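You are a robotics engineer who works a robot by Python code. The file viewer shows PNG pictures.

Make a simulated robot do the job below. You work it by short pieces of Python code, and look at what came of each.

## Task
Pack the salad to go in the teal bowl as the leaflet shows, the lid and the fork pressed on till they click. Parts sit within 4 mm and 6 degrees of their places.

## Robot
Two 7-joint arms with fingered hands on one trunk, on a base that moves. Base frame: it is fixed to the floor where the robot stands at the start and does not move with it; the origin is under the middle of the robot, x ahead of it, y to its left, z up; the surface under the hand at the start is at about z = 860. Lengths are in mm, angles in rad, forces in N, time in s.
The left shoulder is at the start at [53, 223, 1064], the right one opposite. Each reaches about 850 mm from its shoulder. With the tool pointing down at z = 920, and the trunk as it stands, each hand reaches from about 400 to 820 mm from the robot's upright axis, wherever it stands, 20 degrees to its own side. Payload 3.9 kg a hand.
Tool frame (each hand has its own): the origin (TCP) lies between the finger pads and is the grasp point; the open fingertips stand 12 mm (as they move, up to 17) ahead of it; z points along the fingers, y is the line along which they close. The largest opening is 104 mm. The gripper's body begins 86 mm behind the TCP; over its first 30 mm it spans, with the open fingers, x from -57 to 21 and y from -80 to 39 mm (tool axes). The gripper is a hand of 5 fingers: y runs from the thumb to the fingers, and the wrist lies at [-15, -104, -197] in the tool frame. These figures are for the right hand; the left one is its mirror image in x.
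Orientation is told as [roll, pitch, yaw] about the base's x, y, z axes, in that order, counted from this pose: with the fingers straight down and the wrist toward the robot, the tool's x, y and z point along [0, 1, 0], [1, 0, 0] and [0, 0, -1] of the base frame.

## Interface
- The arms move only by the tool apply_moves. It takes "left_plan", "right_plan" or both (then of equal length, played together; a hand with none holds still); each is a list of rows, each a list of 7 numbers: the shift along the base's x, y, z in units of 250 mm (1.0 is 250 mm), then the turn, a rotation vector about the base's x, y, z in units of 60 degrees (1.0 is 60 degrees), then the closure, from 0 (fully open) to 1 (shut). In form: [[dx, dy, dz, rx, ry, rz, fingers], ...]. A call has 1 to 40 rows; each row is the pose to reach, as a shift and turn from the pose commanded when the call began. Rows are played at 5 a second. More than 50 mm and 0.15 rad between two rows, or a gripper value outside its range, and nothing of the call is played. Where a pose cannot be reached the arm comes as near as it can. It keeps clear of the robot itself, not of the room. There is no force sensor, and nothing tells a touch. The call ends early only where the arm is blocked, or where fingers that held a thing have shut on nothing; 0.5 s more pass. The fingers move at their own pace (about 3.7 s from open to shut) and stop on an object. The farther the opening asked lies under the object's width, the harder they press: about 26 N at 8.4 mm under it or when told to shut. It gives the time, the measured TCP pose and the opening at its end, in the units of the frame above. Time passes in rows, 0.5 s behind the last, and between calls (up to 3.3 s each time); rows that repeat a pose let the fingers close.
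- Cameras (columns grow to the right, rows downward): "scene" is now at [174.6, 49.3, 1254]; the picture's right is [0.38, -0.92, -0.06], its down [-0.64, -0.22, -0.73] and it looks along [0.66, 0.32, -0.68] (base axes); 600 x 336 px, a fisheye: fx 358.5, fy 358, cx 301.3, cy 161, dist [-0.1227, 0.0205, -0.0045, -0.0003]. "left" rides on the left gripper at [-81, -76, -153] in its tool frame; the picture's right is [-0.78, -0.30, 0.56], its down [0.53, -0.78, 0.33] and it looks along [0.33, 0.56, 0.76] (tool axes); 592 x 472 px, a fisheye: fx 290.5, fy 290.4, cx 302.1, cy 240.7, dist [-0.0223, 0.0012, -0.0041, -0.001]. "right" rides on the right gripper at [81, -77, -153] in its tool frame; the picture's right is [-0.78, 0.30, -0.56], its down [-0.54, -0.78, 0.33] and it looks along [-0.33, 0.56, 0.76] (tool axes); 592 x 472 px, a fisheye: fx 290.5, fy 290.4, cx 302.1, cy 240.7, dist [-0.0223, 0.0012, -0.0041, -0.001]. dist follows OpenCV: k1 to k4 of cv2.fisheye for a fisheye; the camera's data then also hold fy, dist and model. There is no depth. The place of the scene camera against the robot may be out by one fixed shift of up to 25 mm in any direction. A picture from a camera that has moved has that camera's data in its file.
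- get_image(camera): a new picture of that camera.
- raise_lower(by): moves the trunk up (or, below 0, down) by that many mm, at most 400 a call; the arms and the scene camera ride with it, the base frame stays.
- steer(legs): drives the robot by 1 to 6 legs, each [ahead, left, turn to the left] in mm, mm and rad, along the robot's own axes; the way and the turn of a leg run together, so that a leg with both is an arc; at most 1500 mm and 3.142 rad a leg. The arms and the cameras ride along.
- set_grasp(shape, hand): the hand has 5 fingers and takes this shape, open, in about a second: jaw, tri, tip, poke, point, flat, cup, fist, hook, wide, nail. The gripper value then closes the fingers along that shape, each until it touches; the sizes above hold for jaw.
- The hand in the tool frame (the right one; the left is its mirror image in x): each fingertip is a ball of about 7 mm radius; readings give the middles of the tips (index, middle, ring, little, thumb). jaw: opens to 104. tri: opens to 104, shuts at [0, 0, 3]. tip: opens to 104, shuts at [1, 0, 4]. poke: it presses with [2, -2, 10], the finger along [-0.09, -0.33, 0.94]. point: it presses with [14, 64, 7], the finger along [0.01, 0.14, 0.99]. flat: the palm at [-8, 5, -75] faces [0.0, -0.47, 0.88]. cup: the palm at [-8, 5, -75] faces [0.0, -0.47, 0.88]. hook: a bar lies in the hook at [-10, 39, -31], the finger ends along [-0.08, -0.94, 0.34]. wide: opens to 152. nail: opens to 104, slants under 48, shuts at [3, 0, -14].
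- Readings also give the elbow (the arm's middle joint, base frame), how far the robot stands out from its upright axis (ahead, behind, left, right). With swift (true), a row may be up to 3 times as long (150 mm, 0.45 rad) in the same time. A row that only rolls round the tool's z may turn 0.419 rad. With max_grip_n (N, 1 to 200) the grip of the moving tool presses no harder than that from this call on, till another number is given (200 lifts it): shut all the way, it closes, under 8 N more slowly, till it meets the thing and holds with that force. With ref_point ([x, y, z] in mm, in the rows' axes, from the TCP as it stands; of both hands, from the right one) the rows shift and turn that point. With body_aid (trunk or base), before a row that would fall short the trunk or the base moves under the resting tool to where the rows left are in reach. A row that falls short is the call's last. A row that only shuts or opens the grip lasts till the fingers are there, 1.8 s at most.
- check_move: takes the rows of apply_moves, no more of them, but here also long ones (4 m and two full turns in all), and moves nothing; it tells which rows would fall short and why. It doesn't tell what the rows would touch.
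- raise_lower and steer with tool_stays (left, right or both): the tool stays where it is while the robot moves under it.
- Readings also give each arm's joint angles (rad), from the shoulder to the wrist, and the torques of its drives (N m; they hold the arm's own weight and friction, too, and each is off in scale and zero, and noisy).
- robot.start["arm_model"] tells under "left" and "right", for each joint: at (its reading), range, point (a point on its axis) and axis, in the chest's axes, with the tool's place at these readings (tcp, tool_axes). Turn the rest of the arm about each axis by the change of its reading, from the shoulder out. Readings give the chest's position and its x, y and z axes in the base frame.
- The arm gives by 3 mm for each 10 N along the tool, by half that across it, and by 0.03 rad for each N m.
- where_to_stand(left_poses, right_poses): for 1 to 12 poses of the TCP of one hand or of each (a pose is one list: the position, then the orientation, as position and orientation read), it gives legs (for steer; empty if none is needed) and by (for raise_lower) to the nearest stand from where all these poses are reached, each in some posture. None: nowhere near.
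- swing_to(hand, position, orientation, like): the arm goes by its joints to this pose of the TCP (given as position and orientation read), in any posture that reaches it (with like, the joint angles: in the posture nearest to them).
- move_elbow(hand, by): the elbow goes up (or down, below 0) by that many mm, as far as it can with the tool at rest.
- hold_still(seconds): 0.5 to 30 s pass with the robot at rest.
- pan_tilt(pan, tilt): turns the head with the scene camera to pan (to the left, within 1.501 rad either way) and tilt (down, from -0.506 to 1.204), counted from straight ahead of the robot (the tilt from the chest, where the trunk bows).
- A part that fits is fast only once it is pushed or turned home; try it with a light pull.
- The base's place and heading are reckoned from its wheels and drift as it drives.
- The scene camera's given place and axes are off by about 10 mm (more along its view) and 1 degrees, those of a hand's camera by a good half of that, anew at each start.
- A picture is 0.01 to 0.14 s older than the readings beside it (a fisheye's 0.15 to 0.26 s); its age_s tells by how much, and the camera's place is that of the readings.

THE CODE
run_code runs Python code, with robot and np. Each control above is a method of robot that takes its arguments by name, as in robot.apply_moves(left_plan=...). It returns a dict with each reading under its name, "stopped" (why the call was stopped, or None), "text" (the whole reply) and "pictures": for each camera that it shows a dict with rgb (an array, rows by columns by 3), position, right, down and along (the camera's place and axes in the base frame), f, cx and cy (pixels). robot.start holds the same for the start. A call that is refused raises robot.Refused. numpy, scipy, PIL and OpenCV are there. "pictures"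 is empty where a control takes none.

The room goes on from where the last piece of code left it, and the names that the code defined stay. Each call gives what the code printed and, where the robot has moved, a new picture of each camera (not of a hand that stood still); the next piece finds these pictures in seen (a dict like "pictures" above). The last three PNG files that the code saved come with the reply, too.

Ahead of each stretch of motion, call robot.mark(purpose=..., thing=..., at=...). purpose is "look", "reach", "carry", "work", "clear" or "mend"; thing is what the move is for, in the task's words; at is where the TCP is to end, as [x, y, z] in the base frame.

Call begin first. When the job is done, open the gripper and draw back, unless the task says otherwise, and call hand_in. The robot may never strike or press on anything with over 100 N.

Request:
begin()

```text
The code runs in /workdir/runs/start0.
time: 0.0
left_position: [305.8, 369.8, 1144.0]
left_orientation: [-0.001, -0.001, 0.0]
left_gripper_width: 103.6
left_shape: jaw
left_fingertips: [[-6.3, 57.7, 3.1], [11.3, 59.8, 4.4], [27.9, 60.3, 0.0], [42.5, 57.1, -18.9], [-0.1, -59.3, 1.6]]
left_joint angles: [0.826, 2.014, 0.148, 2.084, 2.042, -1.504, 0.524]
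left_joint torques: [1.84, 7.51, 4.41, -3.97, -0.36, 0.65, 0.01]
left_elbow: [-19.1, 517.4, 1188.8]
right_position: [432.7, 55.5, 1183.4]
right_orientation: [0.001, 0.002, 0.001]
right_gripper_width: 103.8
right_shape: jaw
right_fingertips: [[6.1, 58.6, 3.2], [-10.4, 58.6, 3.5], [-28.4, 58.7, 0.2], [-42.9, 56.7, -19.3], [-0.1, -58.6, 1.8]]
right_joint angles: [2.393, 0.122, -1.328, 1.47, -1.567, 1.817, -1.791]
right_joint torques: [12.83, 2.35, 5.86, -2.66, -0.8, -0.27, 0.03]
right_elbow: [305.5, -243.5, 1271.3]
trunk travel left (down, up): [-187.0, 204.0]
robot x, y, heading: [-0.7, 5.7, -0.003]
stands out: [509.0, 420.0, 599.0, 308.0]
chest position: [13.3, 1.4, 1070.2]
chest axes: [[0.9888, -0.0003, -0.1493], [0.0, 1.0, -0.002], [0.1493, 0.002, 0.9888]]
head pan, tilt: [0.396, 0.606]
at 0 s; pictures: scene, right, left
```

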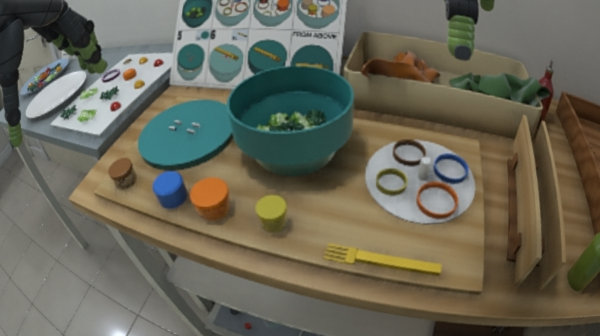

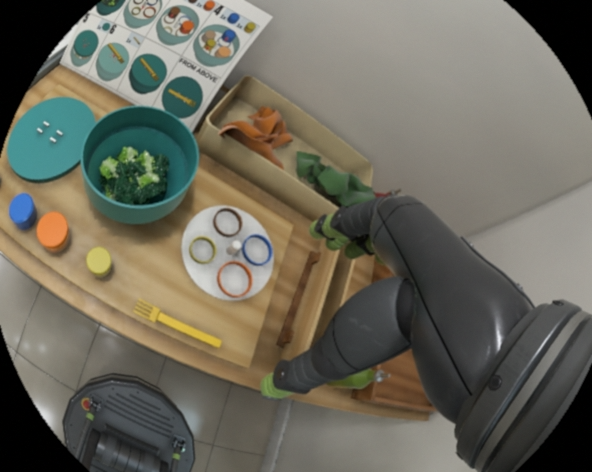

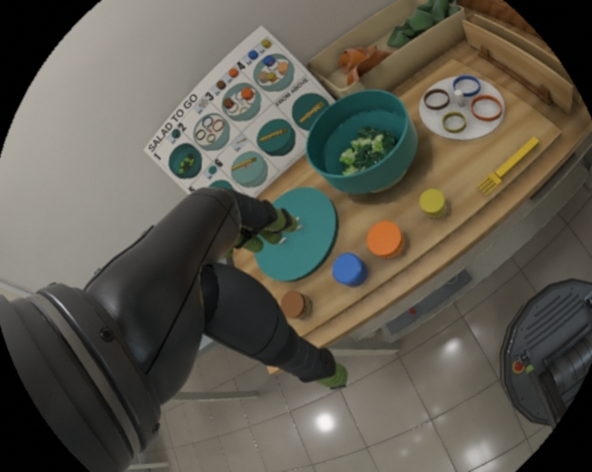

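```python
import cv2, numpy as np
from PIL import Image
st=robot.start
print(st.keys())
for k,p in st['pictures'].items():
    print(k,{a:(b if a!='rgb' else b.shape) for a,b in p.items()})
print(st['arm_model'])
def crop(p,x0,y0,x1,y1,s,name):
    im=p['rgb'] if isinstance(p,dict) else p
    c=cv2.resize(np.ascontiguousarray(im[y0:y1,x0:x1]),None,fx=s,fy=s,interpolation=cv2.INTER_CUBIC)
    Image.fromarray(c).save(name)
P0=st['pictures']
crop(P0['left'],135,15,345,215,5,'a.png')
crop(P0['right'],50,0,280,130,5,'b.png')
crop(P0['scene'],60,0,520,310,3,'c.png')
```

```text
dict_keys(['stopped', 'text', 'time', 'left_position', 'left_orientation', 'left_gripper_width', 'left_shape', 'left_fingertips', 'left_joint angles', 'left_joint torques', 'left_elbow', 'right_position', 'right_orientation', 'right_gripper_width', 'right_shape', 'right_fingertips', 'right_joint angles', 'right_joint torques', 'right_elbow', 'trunk travel left (down, up)', 'robot x, y, heading', 'stands out', 'chest position', 'chest axes', 'head pan, tilt', 'pictures', 'arm_model'])
scene {'position': array([ 174.6,   49.3, 1254. ]), 'right': array([ 0.3822, -0.9224, -0.0559]), 'down': array([-0.642 , -0.2216, -0.734 ]), 'along': array([ 0.6646,  0.3164, -0.6769]), 'f': 358.5, 'cx': 301.3, 'cy': 161.0, 'fy': 358.0, 'dist': array([-0.1227,  0.0205, -0.0045, -0.0003]), 'model': 'fisheye', 'age_s': 0.179, 'rgb': (336, 600, 3)}
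right {'position': array([ 356.4,  136.8, 1336.1]), 'right': array([ 0.2972, -0.7762,  0.5561]), 'down': array([-0.7769, -0.5352, -0.3318]), 'along': array([ 0.5551, -0.3334, -0.7621]), 'f': 290.5, 'cx': 302.1, 'cy': 240.7, 'fy': 290.4, 'dist': array([-0.0223,  0.0012, -0.0041, -0.001 ]), 'model': 'fisheye', 'age_s': 0.188, 'rgb': (472, 592, 3)}
left {'position': array([ 229.2,  288.3, 1296.4]), 'right': array([-0.2958, -0.7766, -0.5561]), 'down': array([-0.7768,  0.5345, -0.3332]), 'along': array([ 0.556 ,  0.3334, -0.7613]), 'f': 290.5, 'cx': 302.1, 'cy': 240.7, 'fy': 290.4, 'dist': array([-0.0223,  0.0012, -0.0041, -0.001 ]), 'model': 'fisheye', 'age_s': 0.212, 'rgb': (472, 592, 3)}
{'left': {'at': [0.82537, 2.01341, 0.14905, 2.08305, 2.04151, -1.50395, 0.5229], 'range': [[-1.15192, 2.96706], [-0.40143, 2.56563], [-2.56563, 2.56563], [0.03491, 2.51327], [-2.86234, 2.86234], [-2.00713, 2.00713], [-3.00197, 3.00197]], 'point': [[39.5, 151.4, 0.9], [39.5, 220.9, 1.0], [8.5, 309.7, 29.7], [-52.3, 515.4, 113.1], [11.0, 482.2, 181.3], [145.3, 379.5, 298.4], [184.6, 379.7, 259.9]], 'axis': [[0.0003, -1.0, -0.002], [0.6781, -0.0012, 0.735], [0.3151, -0.9029, -0.2922], [0.7574, 0.4248, -0.4959], [-0.653, 0.4993, -0.5695], [-0.3486, -0.8657, -0.3593], [-0.7146, -0.0027, 0.6996]], 'slides': [False, False, False, False, False, False, False], 'tcp': [278.1, 365.2, 119.0], 'tool_axes': [[-0.0009, 1.0, 0.0029], [0.9887, 0.0005, 0.1496], [0.1496, 0.003, -0.9887]]}, 'right': {'at': [2.3925, 0.12305, -1.32767, 1.47027, -1.56783, 1.81759, -1.79036], 'range': [[-1.15192, 2.96706], [-0.40143, 2.56563], [-2.56563, 2.56563], [0.03491, 2.51327], [-2.86234, 2.86234], [-2.00713, 2.00713], [-3.00197, 3.00197]], 'point': [[39.6, -155.7, 0.3], [39.6, -225.2, 0.1], [106.0, -237.3, 71.6], [259.0, -246.5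, 243.3], [270.0, -159.4, 288.7], [264.4, 35.0, 355.4], [303.7, 35.2, 316.9]], 'axis': [[0.0003, -1.0, -0.002], [0.7326, 0.0016, -0.6807], [0.6756, -0.1239, 0.7268], [-0.7311, -0.2404, 0.6386], [-0.0273, 0.9454, 0.3247], [-0.684, 0.2192, -0.6958], [0.7136, 0.0029, -0.7006]], 'slides': [False, False, False, False, False, False, False], 'tcp': [396.9, 50.7, 175.9], 'tool_axes': [[-0.001, 1.0, 0.0031], [0.9889, 0.0006, 0.1483], [0.1483, 0.0032, -0.9889]]}}
at 0 s; pictures: a.png, b.png, c.png
```

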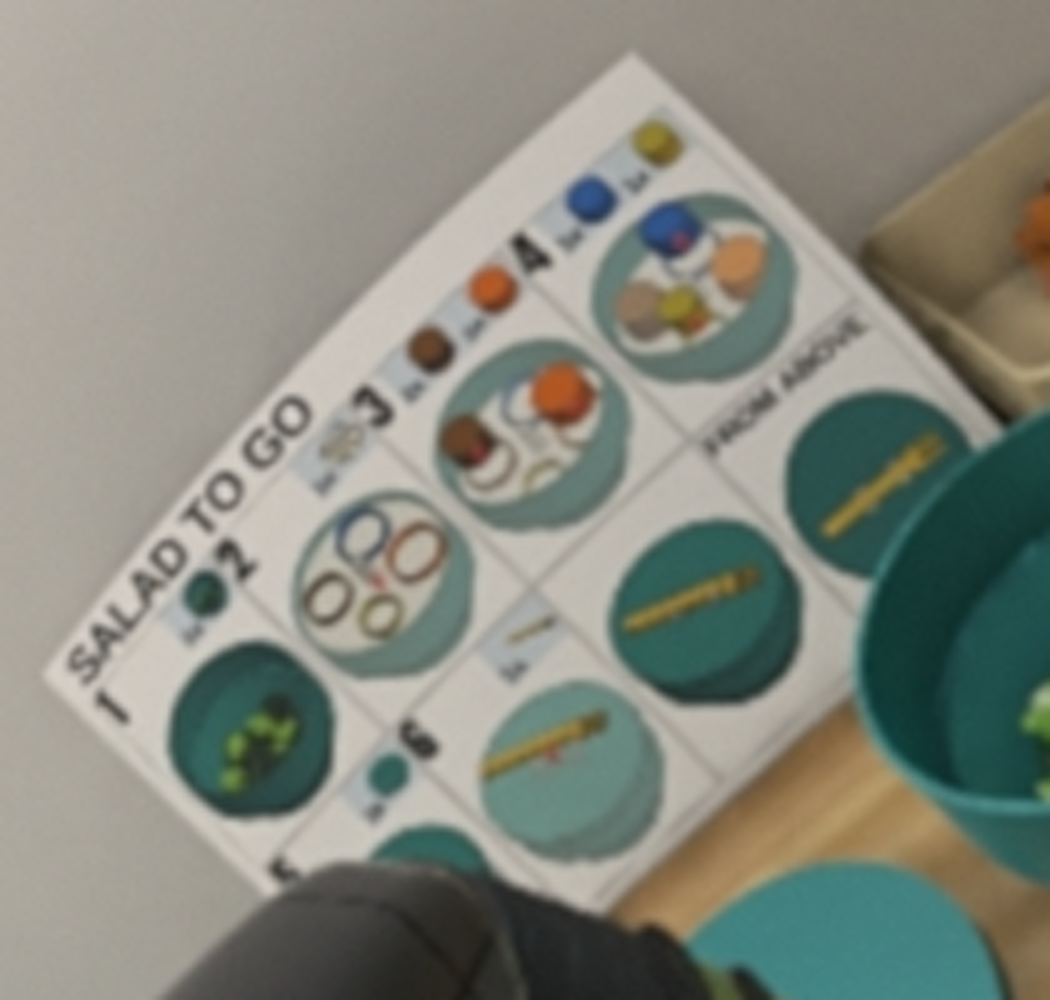

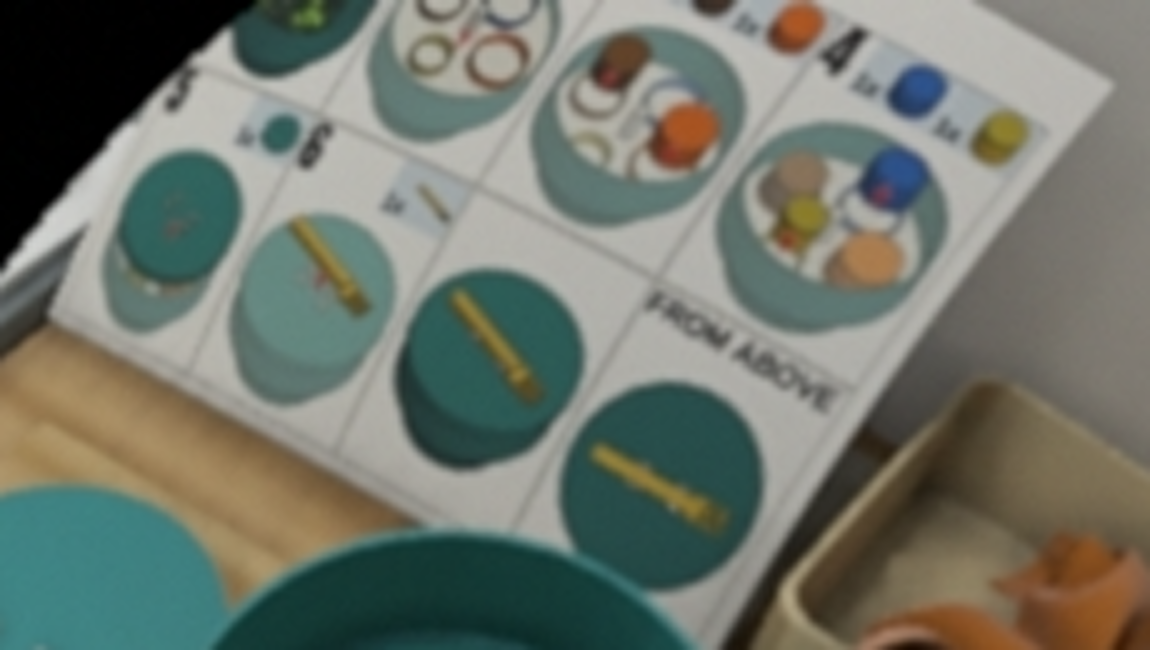

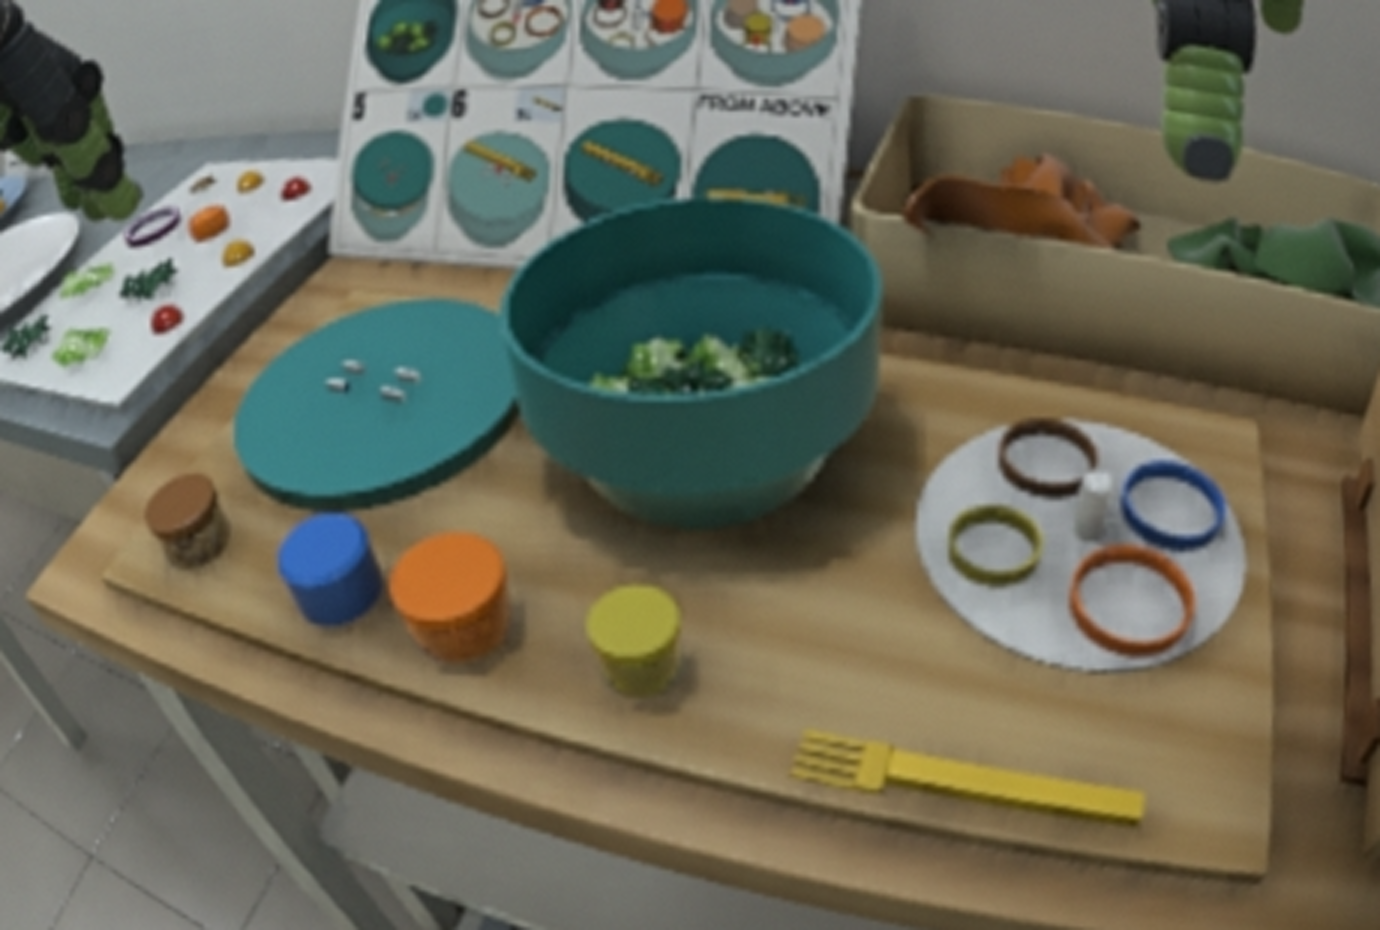

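```python
from scipy.spatial.transform import Rotation as Rot
from scipy.optimize import least_squares
np.set_printoptions(precision=2,suppress=True,linewidth=160)
def KD(p): return np.array([[p['f'],0,p['cx']],[0,p['fy'],p['cy']],[0,0,1.]]), np.array(p['dist'],float)
def camR(p):
    R=np.array([p['right'],p['down'],p['along']],float).T
    u,s,vt=np.linalg.svd(R); return u@vt
def ray_c(p,uv):
    uv=np.atleast_2d(np.array(uv,float)); k=p['dist']
    x=(uv[:,0]-p['cx'])/p['f']; y=(uv[:,1]-p['cy'])/p['fy']
    td=np.hypot(x,y); t=td.copy()
    for _ in range(20):
        f=t*(1+k[0]*t**2+k[1]*t**4+k[2]*t**6+k[3]*t**8)-td
        df=1+3*k[0]*t**2+5*k[1]*t**4+7*k[2]*t**6+9*k[3]*t**8
        t=t-f/df
    s=np.sin(t)/np.maximum(td,1e-9)
    return np.stack([x*s,y*s,np.cos(t)],1)
def ray(p,uv): return ray_c(p,uv)@camR(p).T
def proj(p,X):
    X=np.atleast_2d(np.array(X,float)); c=(X-p['position'])@camR(p); k=p['dist']
    r=np.hypot(c[:,0],c[:,1]); t=np.arctan2(r,c[:,2])
    td=t*(1+k[0]*t**2+k[1]*t**4+k[2]*t**6+k[3]*t**8); s=td/np.maximum(r,1e-9)
    return np.stack([p['cx']+p['f']*c[:,0]*s,p['cy']+p['fy']*c[:,1]*s],1)
def onz(p,uv,z):
    d=ray(p,uv); t=(z-p['position'][2])/d[:,2]
    return p['position']+d*t[:,None]
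def tri(obs):
    A=np.zeros((3,3));b=np.zeros(3)
    for p,uv in obs:
        d=ray(p,uv)[0]; M=np.eye(3)-np.outer(d,d); A+=M; b+=M@p['position']
    X=np.linalg.solve(A,b)
    return X,[ (proj(p,X)[0]-uv).round(1) for p,uv in obs]
def plane_view(p,o,ex,ey,w,h,s):
    u,v=np.meshgrid(np.arange(int(w*s))/s,np.arange(int(h*s))/s)
    X=np.array(o)+u.reshape(-1,1)*np.array(ex)+v.reshape(-1,1)*np.array(ey)
    uv=proj(p,X).astype(np.float32).reshape(u.shape+(2,))
    return cv2.remap(np.ascontiguousarray(p['rgb']),uv[...,0],uv[...,1],cv2.INTER_CUBIC)
def gcrop(p,x0,y0,x1,y1,s,name=None,step=10,pts=None):
    im=p['rgb']
    c=cv2.resize(np.ascontiguousarray(im[y0:y1,x0:x1]),None,fx=s,fy=s,interpolation=cv2.INTER_CUBIC)
    for x in range((x0//step+1)*step,x1,step):
        X=int((x-x0+.5)*s); cv2.line(c,(X,0),(X,8),(255,0,0),1); cv2.putText(c,str(x),(X-12,20),0,0.38,(255,0,0),1)
        for y in range((y0//step+1)*step,y1,step):
            cv2.circle(c,(X,int((y-y0+.5)*s)),1,(255,0,255),-1)
    for y in range((y0//step+1)*step,y1,step):
        Y=int((y-y0+.5)*s); cv2.line(c,(0,Y),(8,Y),(255,0,0),1); cv2.putText(c,str(y),(10,Y+4),0,0.38,(255,0,0),1)
    if pts is not None:
        for q in pts: cv2.circle(c,(int(round((q[0]-x0+.5)*s)),int(round((q[1]-y0+.5)*s))),1,(255,255,255),-1)
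    if name: Image.fromarray(c).save(name)
    return c
S,R_,L_=P0['scene'],P0['right'],P0['left']
for n,a,b,c in [('yellow',(271,207),(98,259),(432,200)),('orange',(209.5,192),(51,228),(385,238)),('blue',(168,183),(21,207),(347,268)),('brown',(120.5,168),None,(293,304)),('knob',(425.5,161),(236,245),(459,92.5)),('forkend',(440,266),(220,342),(536,139))]:
    obs=[(p,np.array(u)) for p,u in zip((S,R_,L_),(a,b,c)) if u]
    print(n,tri(obs), tri(obs[1:]) if len(obs)==3 else '')
gcrop(R_,0,85,300,375,4,'a.png',20)
gcrop(L_,240,50,580,340,4,'b.png',20)
```

```text
yellow (array([446.67, 236.07, 879.73]), [array([-3.8, -3.9]), array([4.8, 0.2]), array([2.1, 3.9])]) (array([438.27, 237.63, 907.48]), [array([-0.2, -1.1]), array([1. , 0.3])])
orange (array([437.22, 334.36, 882.44]), [array([-3.2, -3.6]), array([4.3, 1.1]), array([1. , 3.3])]) (array([429.48, 330.3 , 908.89]), [array([-0. , -0.1]), array([0., 0.])])
blue (array([429.12, 412.96, 880.5 ]), [array([-1.9, -3.3]), array([3.1, 0.6]), array([1.1, 3.2])]) (array([422.79, 404.87, 904.63]), [array([-0. , -0.3]), array([0.3, 0.1])])
brown (array([428.68, 536.1 , 871.81]), [array([ 1.4, -1.8]), array([0.6, 2.3])]) 
knob (array([604.57,  46.58, 880.89]), [array([-5.4, -1. ]), array([ 5.4, -0.7]), array([2.5, 2.1])]) (array([584.44,  61.34, 909.16]), [array([-0.3, -1.4]), array([1.2, 0.3])])
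forkend (array([441.22,  -9.63, 848.91]), [array([-5.9, -1.8]), array([ 5.6, -0.5]), array([2.5, 2.8])]) (array([432.06,   9.24, 879.98]), [array([-0.3, -1. ]), array([0.9, 0.2])])
at 0 s; pictures: a.png, b.png
```

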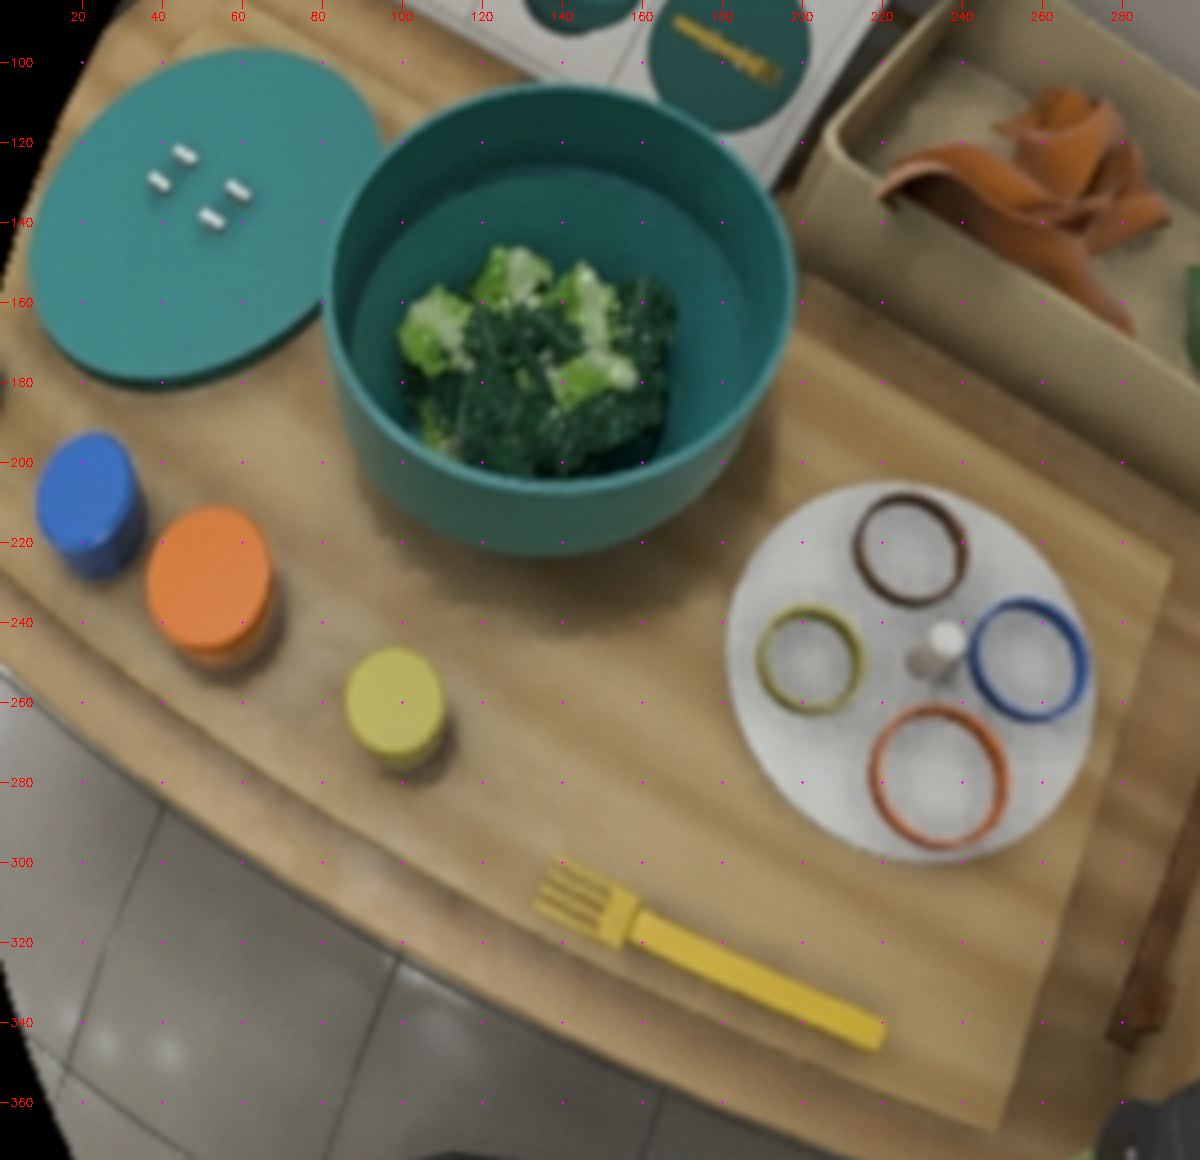

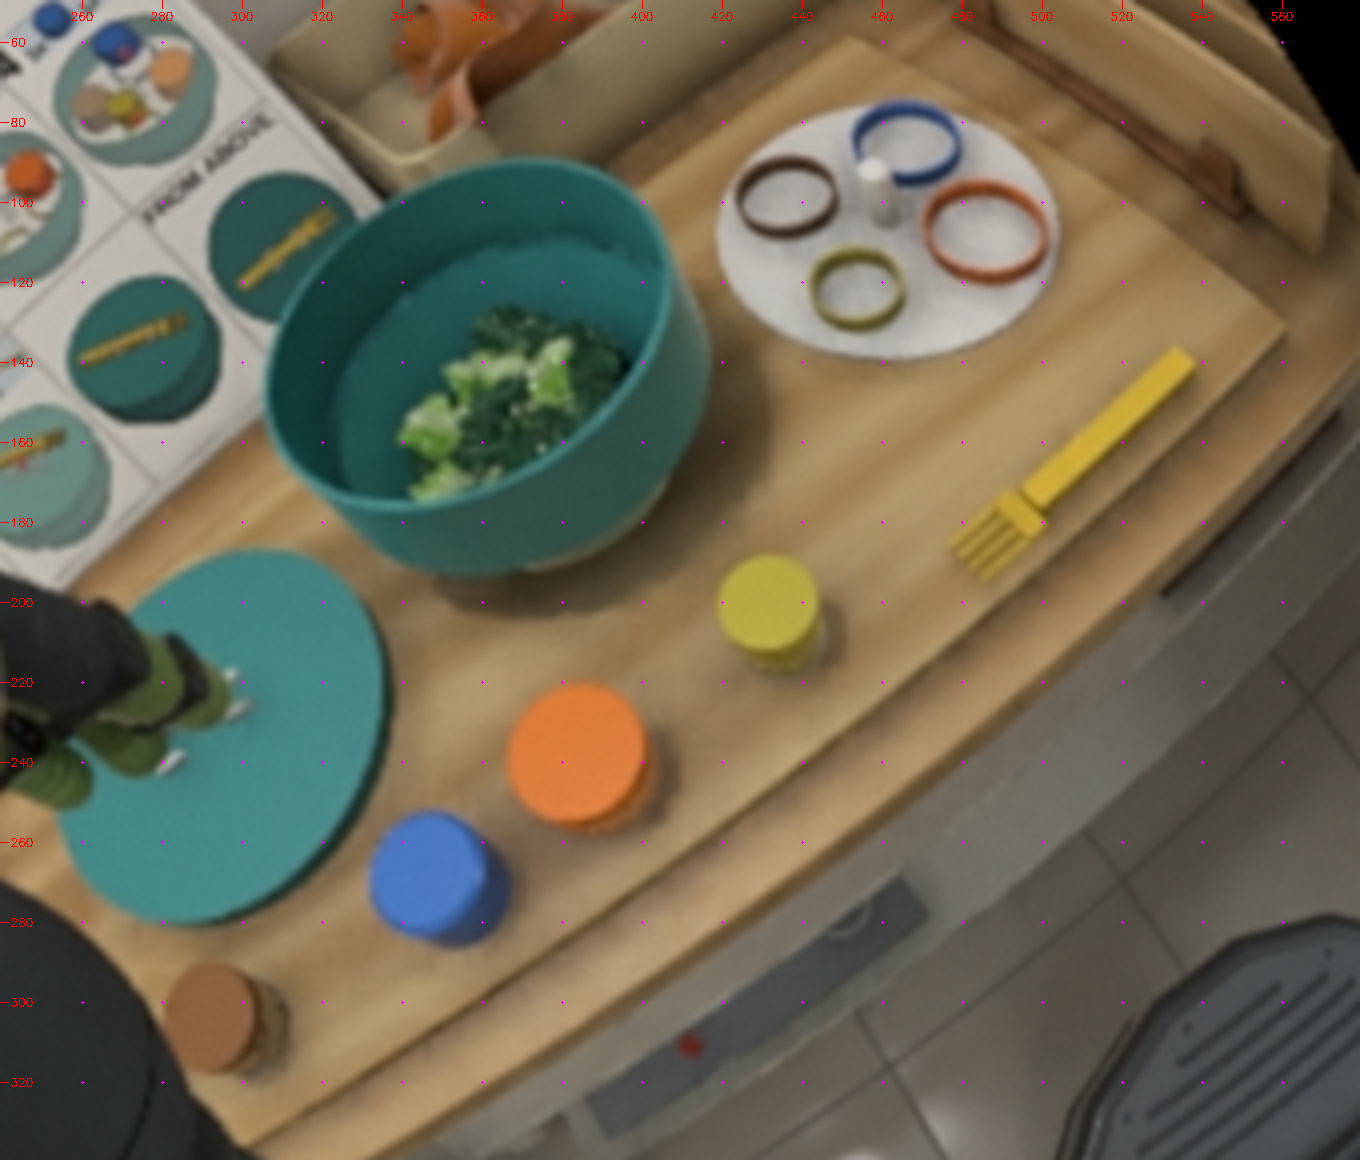

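```python
TR,e=tri([(R_,np.array([272.3,16])),(L_,np.array([261,24.8]))]);print(TR,e)
# 'from above' panel centre, panel 7 centre, panel 6 centre
A,e=tri([(R_,np.array([182,96.5])),(L_,np.array([310.5,111.5]))]);print(A,e)
B,e=tri([(R_,np.array([111.8,61])),(L_,np.array([249,168.5]))]);print(B,e)
C,e=tri([(R_,np.array([177.3,24.6])),(L_,np.array([241,101.5]))]);print(C,e)
ex=(A-B);ex[2]=0;ex/=np.linalg.norm(ex)
ey=A-TR; ey-=ex*(ey@ex); ey/=np.linalg.norm(ey);print(ex,ey)
Image.fromarray(plane_view(L_,TR-ex*400-ey*10,ex,ey,420,290,3.5)).save('a.png')
Image.fromarray(plane_view(R_,TR-ex*400-ey*10,ex,ey,420,290,3.5)).save('b.png')
a=plane_view(L_,[760,600,875],[0,-1,0],[-1,0,0],700,420,2);b=plane_view(R_,[760,600,875],[0,-1,0],[-1,0,0],700,420,2)
Image.fromarray(np.vstack([a,b])).save('c.png')
```

```text
[ 920.34  271.02 1118.16] [array([ 0.1, -0.4]), array([0.3, 0.1])]
[794.48 319.83 913.8 ] [array([ 0. , -0.9]), array([0.8, 0.2])]
[769.67 515.98 915.29] [array([ 0. , -0.6]), array([0.6, 0.2])]
[ 853.87  426.18 1021.96] [array([ 0.1, -0.6]), array([0.6, 0.2])]
[ 0.13 -0.99  0.  ] [-0.5  -0.06 -0.86]
at 0 s; pictures: a.png, b.png, c.png
```

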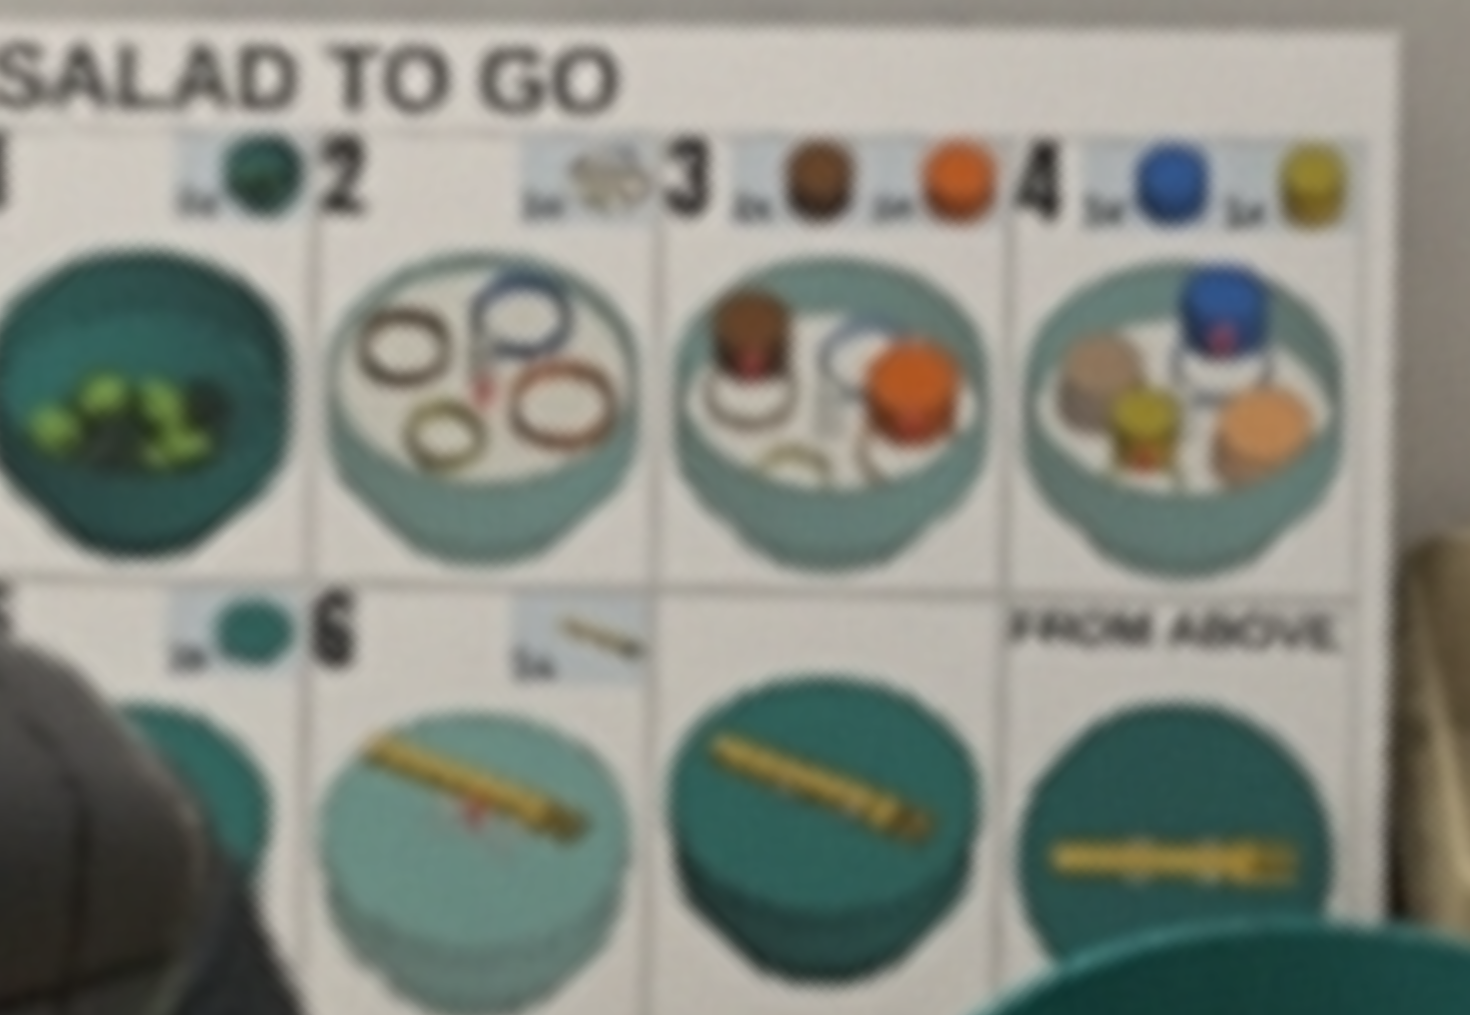

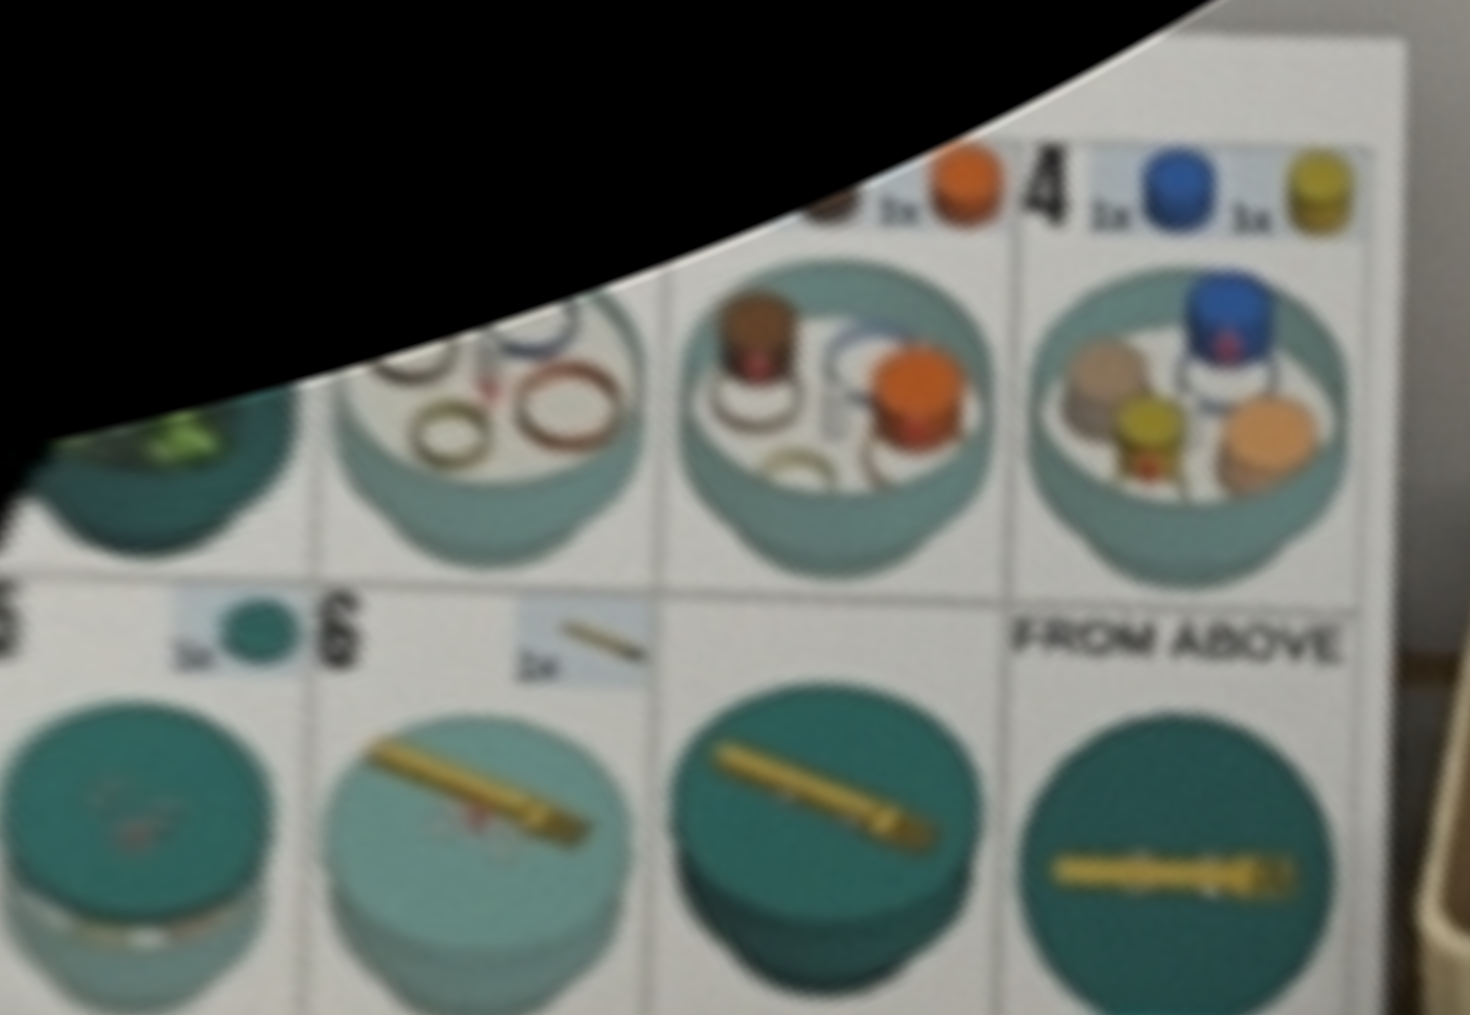

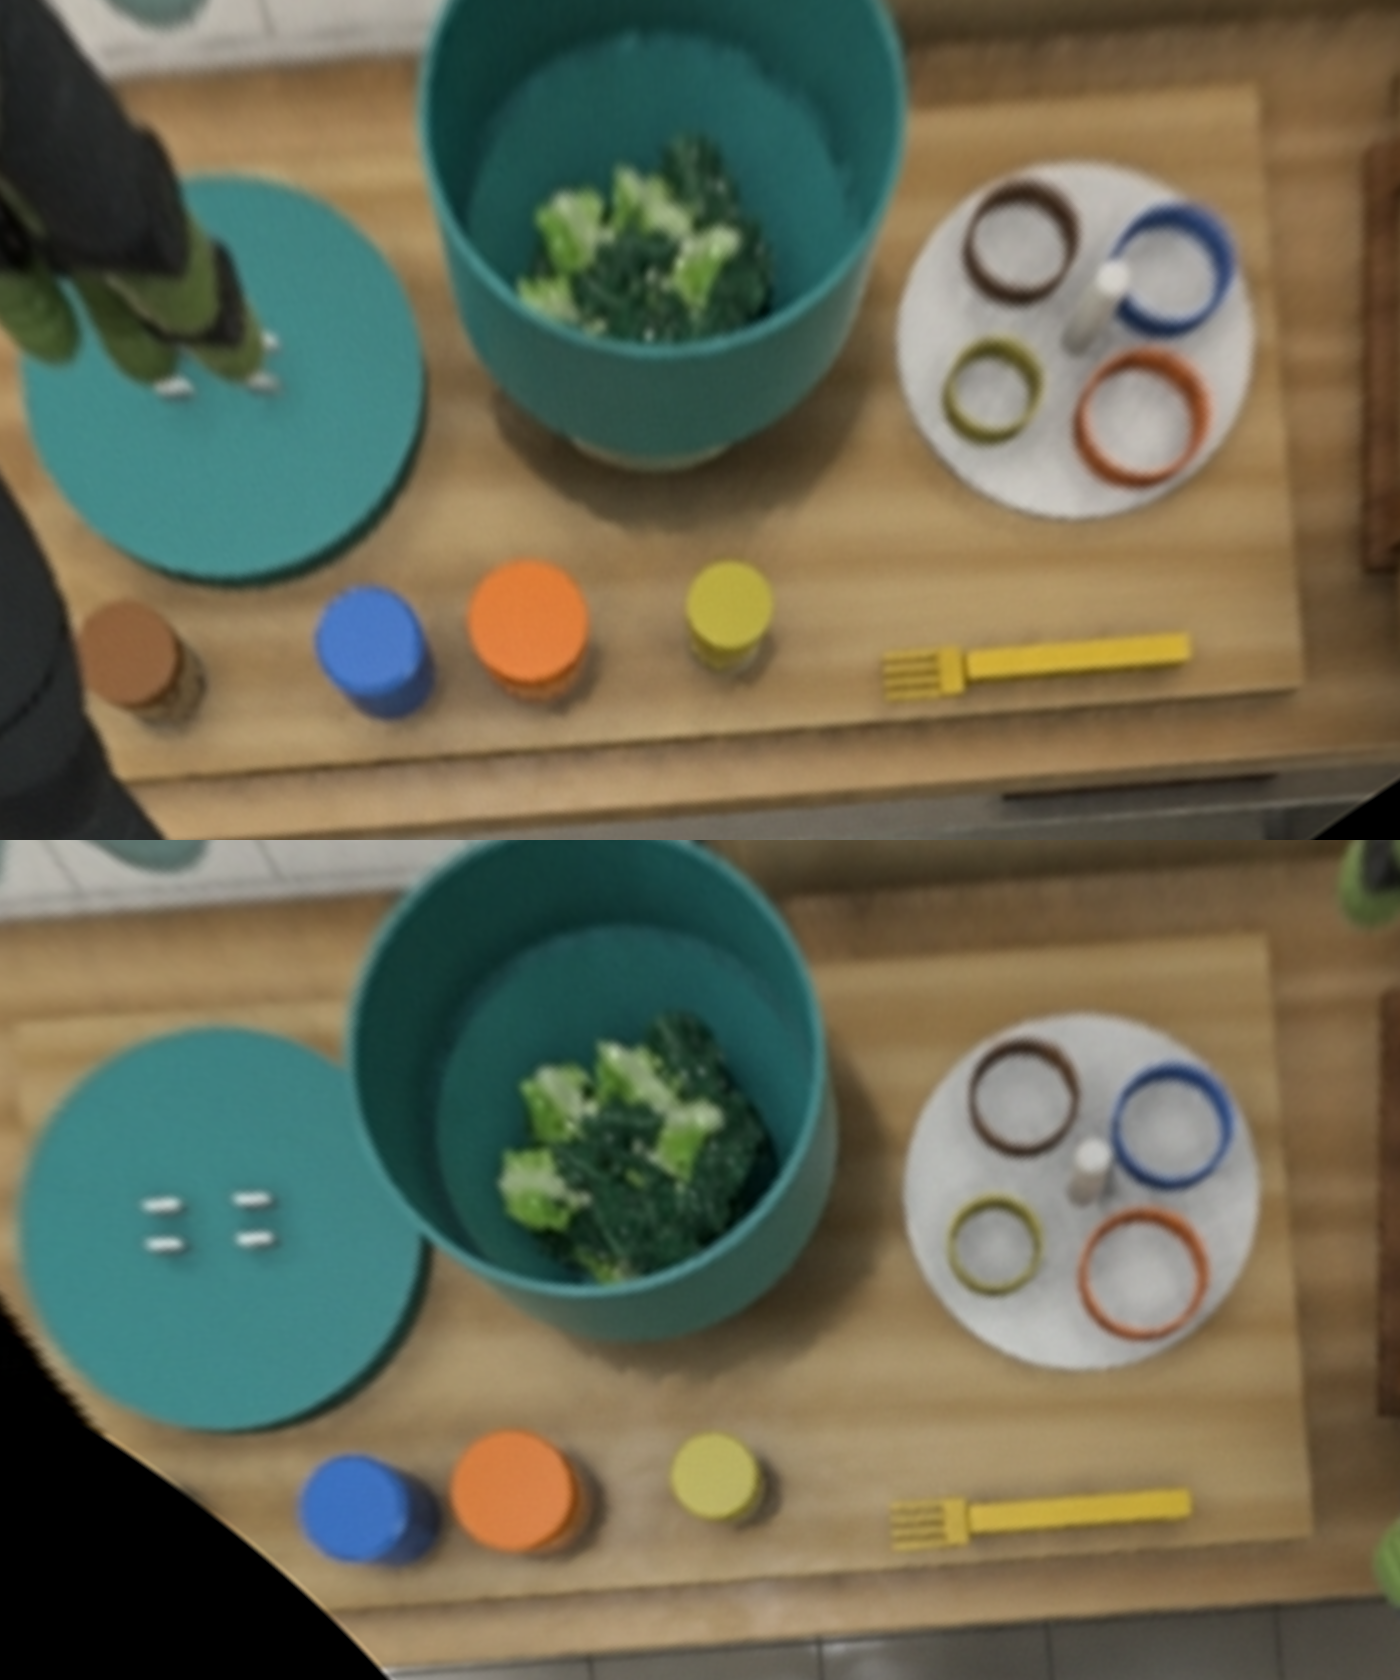

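```python
from scipy.ndimage import map_coordinates, gaussian_filter1d
def circ(c,n=72,a0=0,a1=360):
    a=np.radians(np.linspace(a0,a1,n,endpoint=False))
    return np.stack([c[0]+c[3]*np.cos(a),c[1]+c[3]*np.sin(a),np.full(n,c[2])],1)
def samp(im,uv): return np.stack([map_coordinates(im[...,k].astype(float),[uv[...,1],uv[...,0]],order=1,mode='nearest') for k in range(3)],-1)
def edges(p,c,w=3,n=72,a0=0,a1=360,thr=6,mode='edge'):
    X=circ(c,n,a0,a1); uv=proj(p,X); t=proj(p,circ(c,n,a0+.5,a1+.5))-uv
    t/=np.linalg.norm(t,axis=1)[:,None]; nr=np.stack([t[:,1],-t[:,0]],1)
    s=np.arange(-w-2,w+2.01,.125); Q=uv[:,None]+s[None,:,None]*nr[:,None]
    v=samp(p['rgb'],Q)
    if mode=='edge': g=np.linalg.norm(gaussian_filter1d(v,5,axis=1,order=1),axis=2)*8
    elif mode=='ridge': g=-gaussian_filter1d(v.sum(2),8,axis=1,order=2)*64/1.7
    elif mode=='dark': g=gaussian_filter1d(v.min(2),8,axis=1,order=2)*64
    g[:,np.abs(s)>w]=0; i=g.argmax(1); H,W=p['rgb'].shape[:2]
    ok=(g.max(1)>thr)&(np.abs(s[i])<w-.1)&(uv[:,0]>3)&(uv[:,0]<W-4)&(uv[:,1]>3)&(uv[:,1]<H-4)
    return Q[np.arange(n),i][ok]
def cres(p,c,uv):
    X=onz(p,uv,c[2]); d=X[:,:2]-c[:2]; r=np.linalg.norm(d,axis=1); u=d/r[:,None]
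    Y=X.copy(); Y[:,:2]=c[:2]+u*c[3]; T=Y.copy(); T[:,0]-=u[:,1]*.1; T[:,1]+=u[:,0]*.1
    a=proj(p,Y); t=proj(p,T)-a; t/=np.linalg.norm(t,axis=1)[:,None]
    return (uv-a)[:,0]*t[:,1]-(uv-a)[:,1]*t[:,0]
def fit1(p,c,ws=(4,2.5,1.5),fixr=False,**k):
    c=np.array(c,float)
    for w in ws:
        uv=edges(p,c,w,**k)
        if fixr:
            r=least_squares(lambda x:cres(p,np.array([x[0],x[1],x[2],c[3]]),uv),c[[0,1,2]],loss='cauchy',f_scale=.3); c[[0,1,2]]=r.x
        else:
            r=least_squares(lambda x:cres(p,np.array([x[0],x[1],c[2],x[2]]),uv),c[[0,1,3]],loss='cauchy',f_scale=.3); c[[0,1,3]]=r.x
    e=cres(p,c,uv); return c,uv[np.abs(e)<.6]
def seed(p,pts,z):
    X=onz(p,pts,z)[:,:2]; A=np.c_[2*X,np.ones(len(X))]; s=np.linalg.lstsq(A,(X**2).sum(1),rcond=None)[0]
    return np.array([s[0],s[1],z,np.sqrt(s[2]+s[0]**2+s[1]**2)])
def px(pts,x0,y0,s): return (np.array(pts,float)+.5)/s-.5+[x0,y0]
sR=lambda q:px(q,0,85,4); sL=lambda q:px(q,240,50,4); sS=lambda q:px(q,60,0,3)
seeds={
 'rim':(985,{'R0':sR([(327,290),(560,86),(793,280),(540,485)]),'L0':sL([(270,390),(530,160),(668,270),(400,506)]),'S0':sS([(504,315),(720,199),(879,280),(640,397)])}),
 'lid':(885,{'R0':sR([(29,260),(250,48),(160,377),(360,100)]),'L0':sL([(260,549),(384,690),(190,921),(330,830)]),'S0':sS([(236,430),(430,299),(330,494),(470,440)])}),
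 'tray':(875,{'R0':sR([(726,645),(890,482),(930,861),(1095,700)]),'L0':sL([(717,245),(890,358),(1059,220),(820,115)]),'S0':sS([(917,520),(1110,668),(1246,560),(1130,428)])}),
 'yel':(908,{'R0':sR([(345,700),(395,647),(444,700),(395,754)]),'L0':sL([(719,603),(770,555),(819,600),(768,650)]),'S0':sS([(588,625),(635,587),(680,620),(632,657)])}),
 'ora':(908,{'R0':sR([(147,585),(215,507),(272,570),(205,648)]),'L0':sL([(509,758),(580,684),(646,750),(575,823)]),'S0':sS([(391,580),(455,534),(505,568),(445,612)])}),
 'blu':(908,{'R0':sR([(38,505),(95,433),(134,480),(75,547)]),'L0':sL([(370,875),(430,812),(487,870),(428,933)]),'S0':sS([(280,555),(330,514),(368,542),(320,582)])}),
 'bro':(908,{'L0':sL([(165,1020),(210,964),(255,1015),(210,1073)]),'S0':sS([(147,515),(190,476),(217,497),(175,534)])}),
}
IM={'S0':S,'R0':R_,'L0':L_}
OBS=[]; C0={}
for n,(z,d) in seeds.items():
    for k,pts in d.items():
        c,uv=fit1(IM[k],seed(IM[k],pts,z),ws=(2,1.5),mode='ridge' if n=='rim' else 'edge',thr=4)
        print(n,k,c,len(uv)); OBS.append((n,k,uv)); C0.setdefault(n,c)
gcrop(R_,0,85,300,375,4,'a.png',50,np.vstack([u for n,k,u in OBS if k=='R0']))
gcrop(L_,240,50,580,340,4,'b.png',50,np.vstack([u for n,k,u in OBS if k=='L0']))
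gcrop(S,90,50,490,300,4,'c.png',50,np.vstack([u for n,k,u in OBS if k=='S0']))
```

```text
rim R0 [582.27 267.39 985.    89.89] 60
rim L0 [581.27 274.26 985.    89.18] 56
rim S0 [565.19 246.79 985.    90.29] 56
lid R0 [561.52 482.78 885.    98.38] 60
lid L0 [564.09 484.19 885.    97.58] 59
lid S0 [548.28 461.48 885.    97.65] 62
tray R0 [584.47  59.51 875.    88.74] 67
tray L0 [590.39  62.52 875.    88.7 ] 65
tray S0 [574.8   37.97 875.    89.76] 65
yel R0 [436.32 235.68 908.    19.1 ] 71
yel L0 [439.99 239.47 908.    19.56] 72
yel S0 [422.76 215.94 908.    19.77] 70
ora R0 [429.25 329.96 908.    27.42] 72
ora L0 [432.76 332.52 908.    27.38] 72
ora S0 [415.44 309.58 908.    27.7 ] 72
blu R0 [420.86 402.85 908.    24.94] 70
blu L0 [423.23 405.72 908.    24.78] 69
blu S0 [406.07 381.53 908.    24.92] 66
bro L0 [418.34 517.94 908.    23.55] 50
bro S0 [401.18 494.17 908.    23.71] 64
at 0 s; pictures: a.png, b.png, c.png
```

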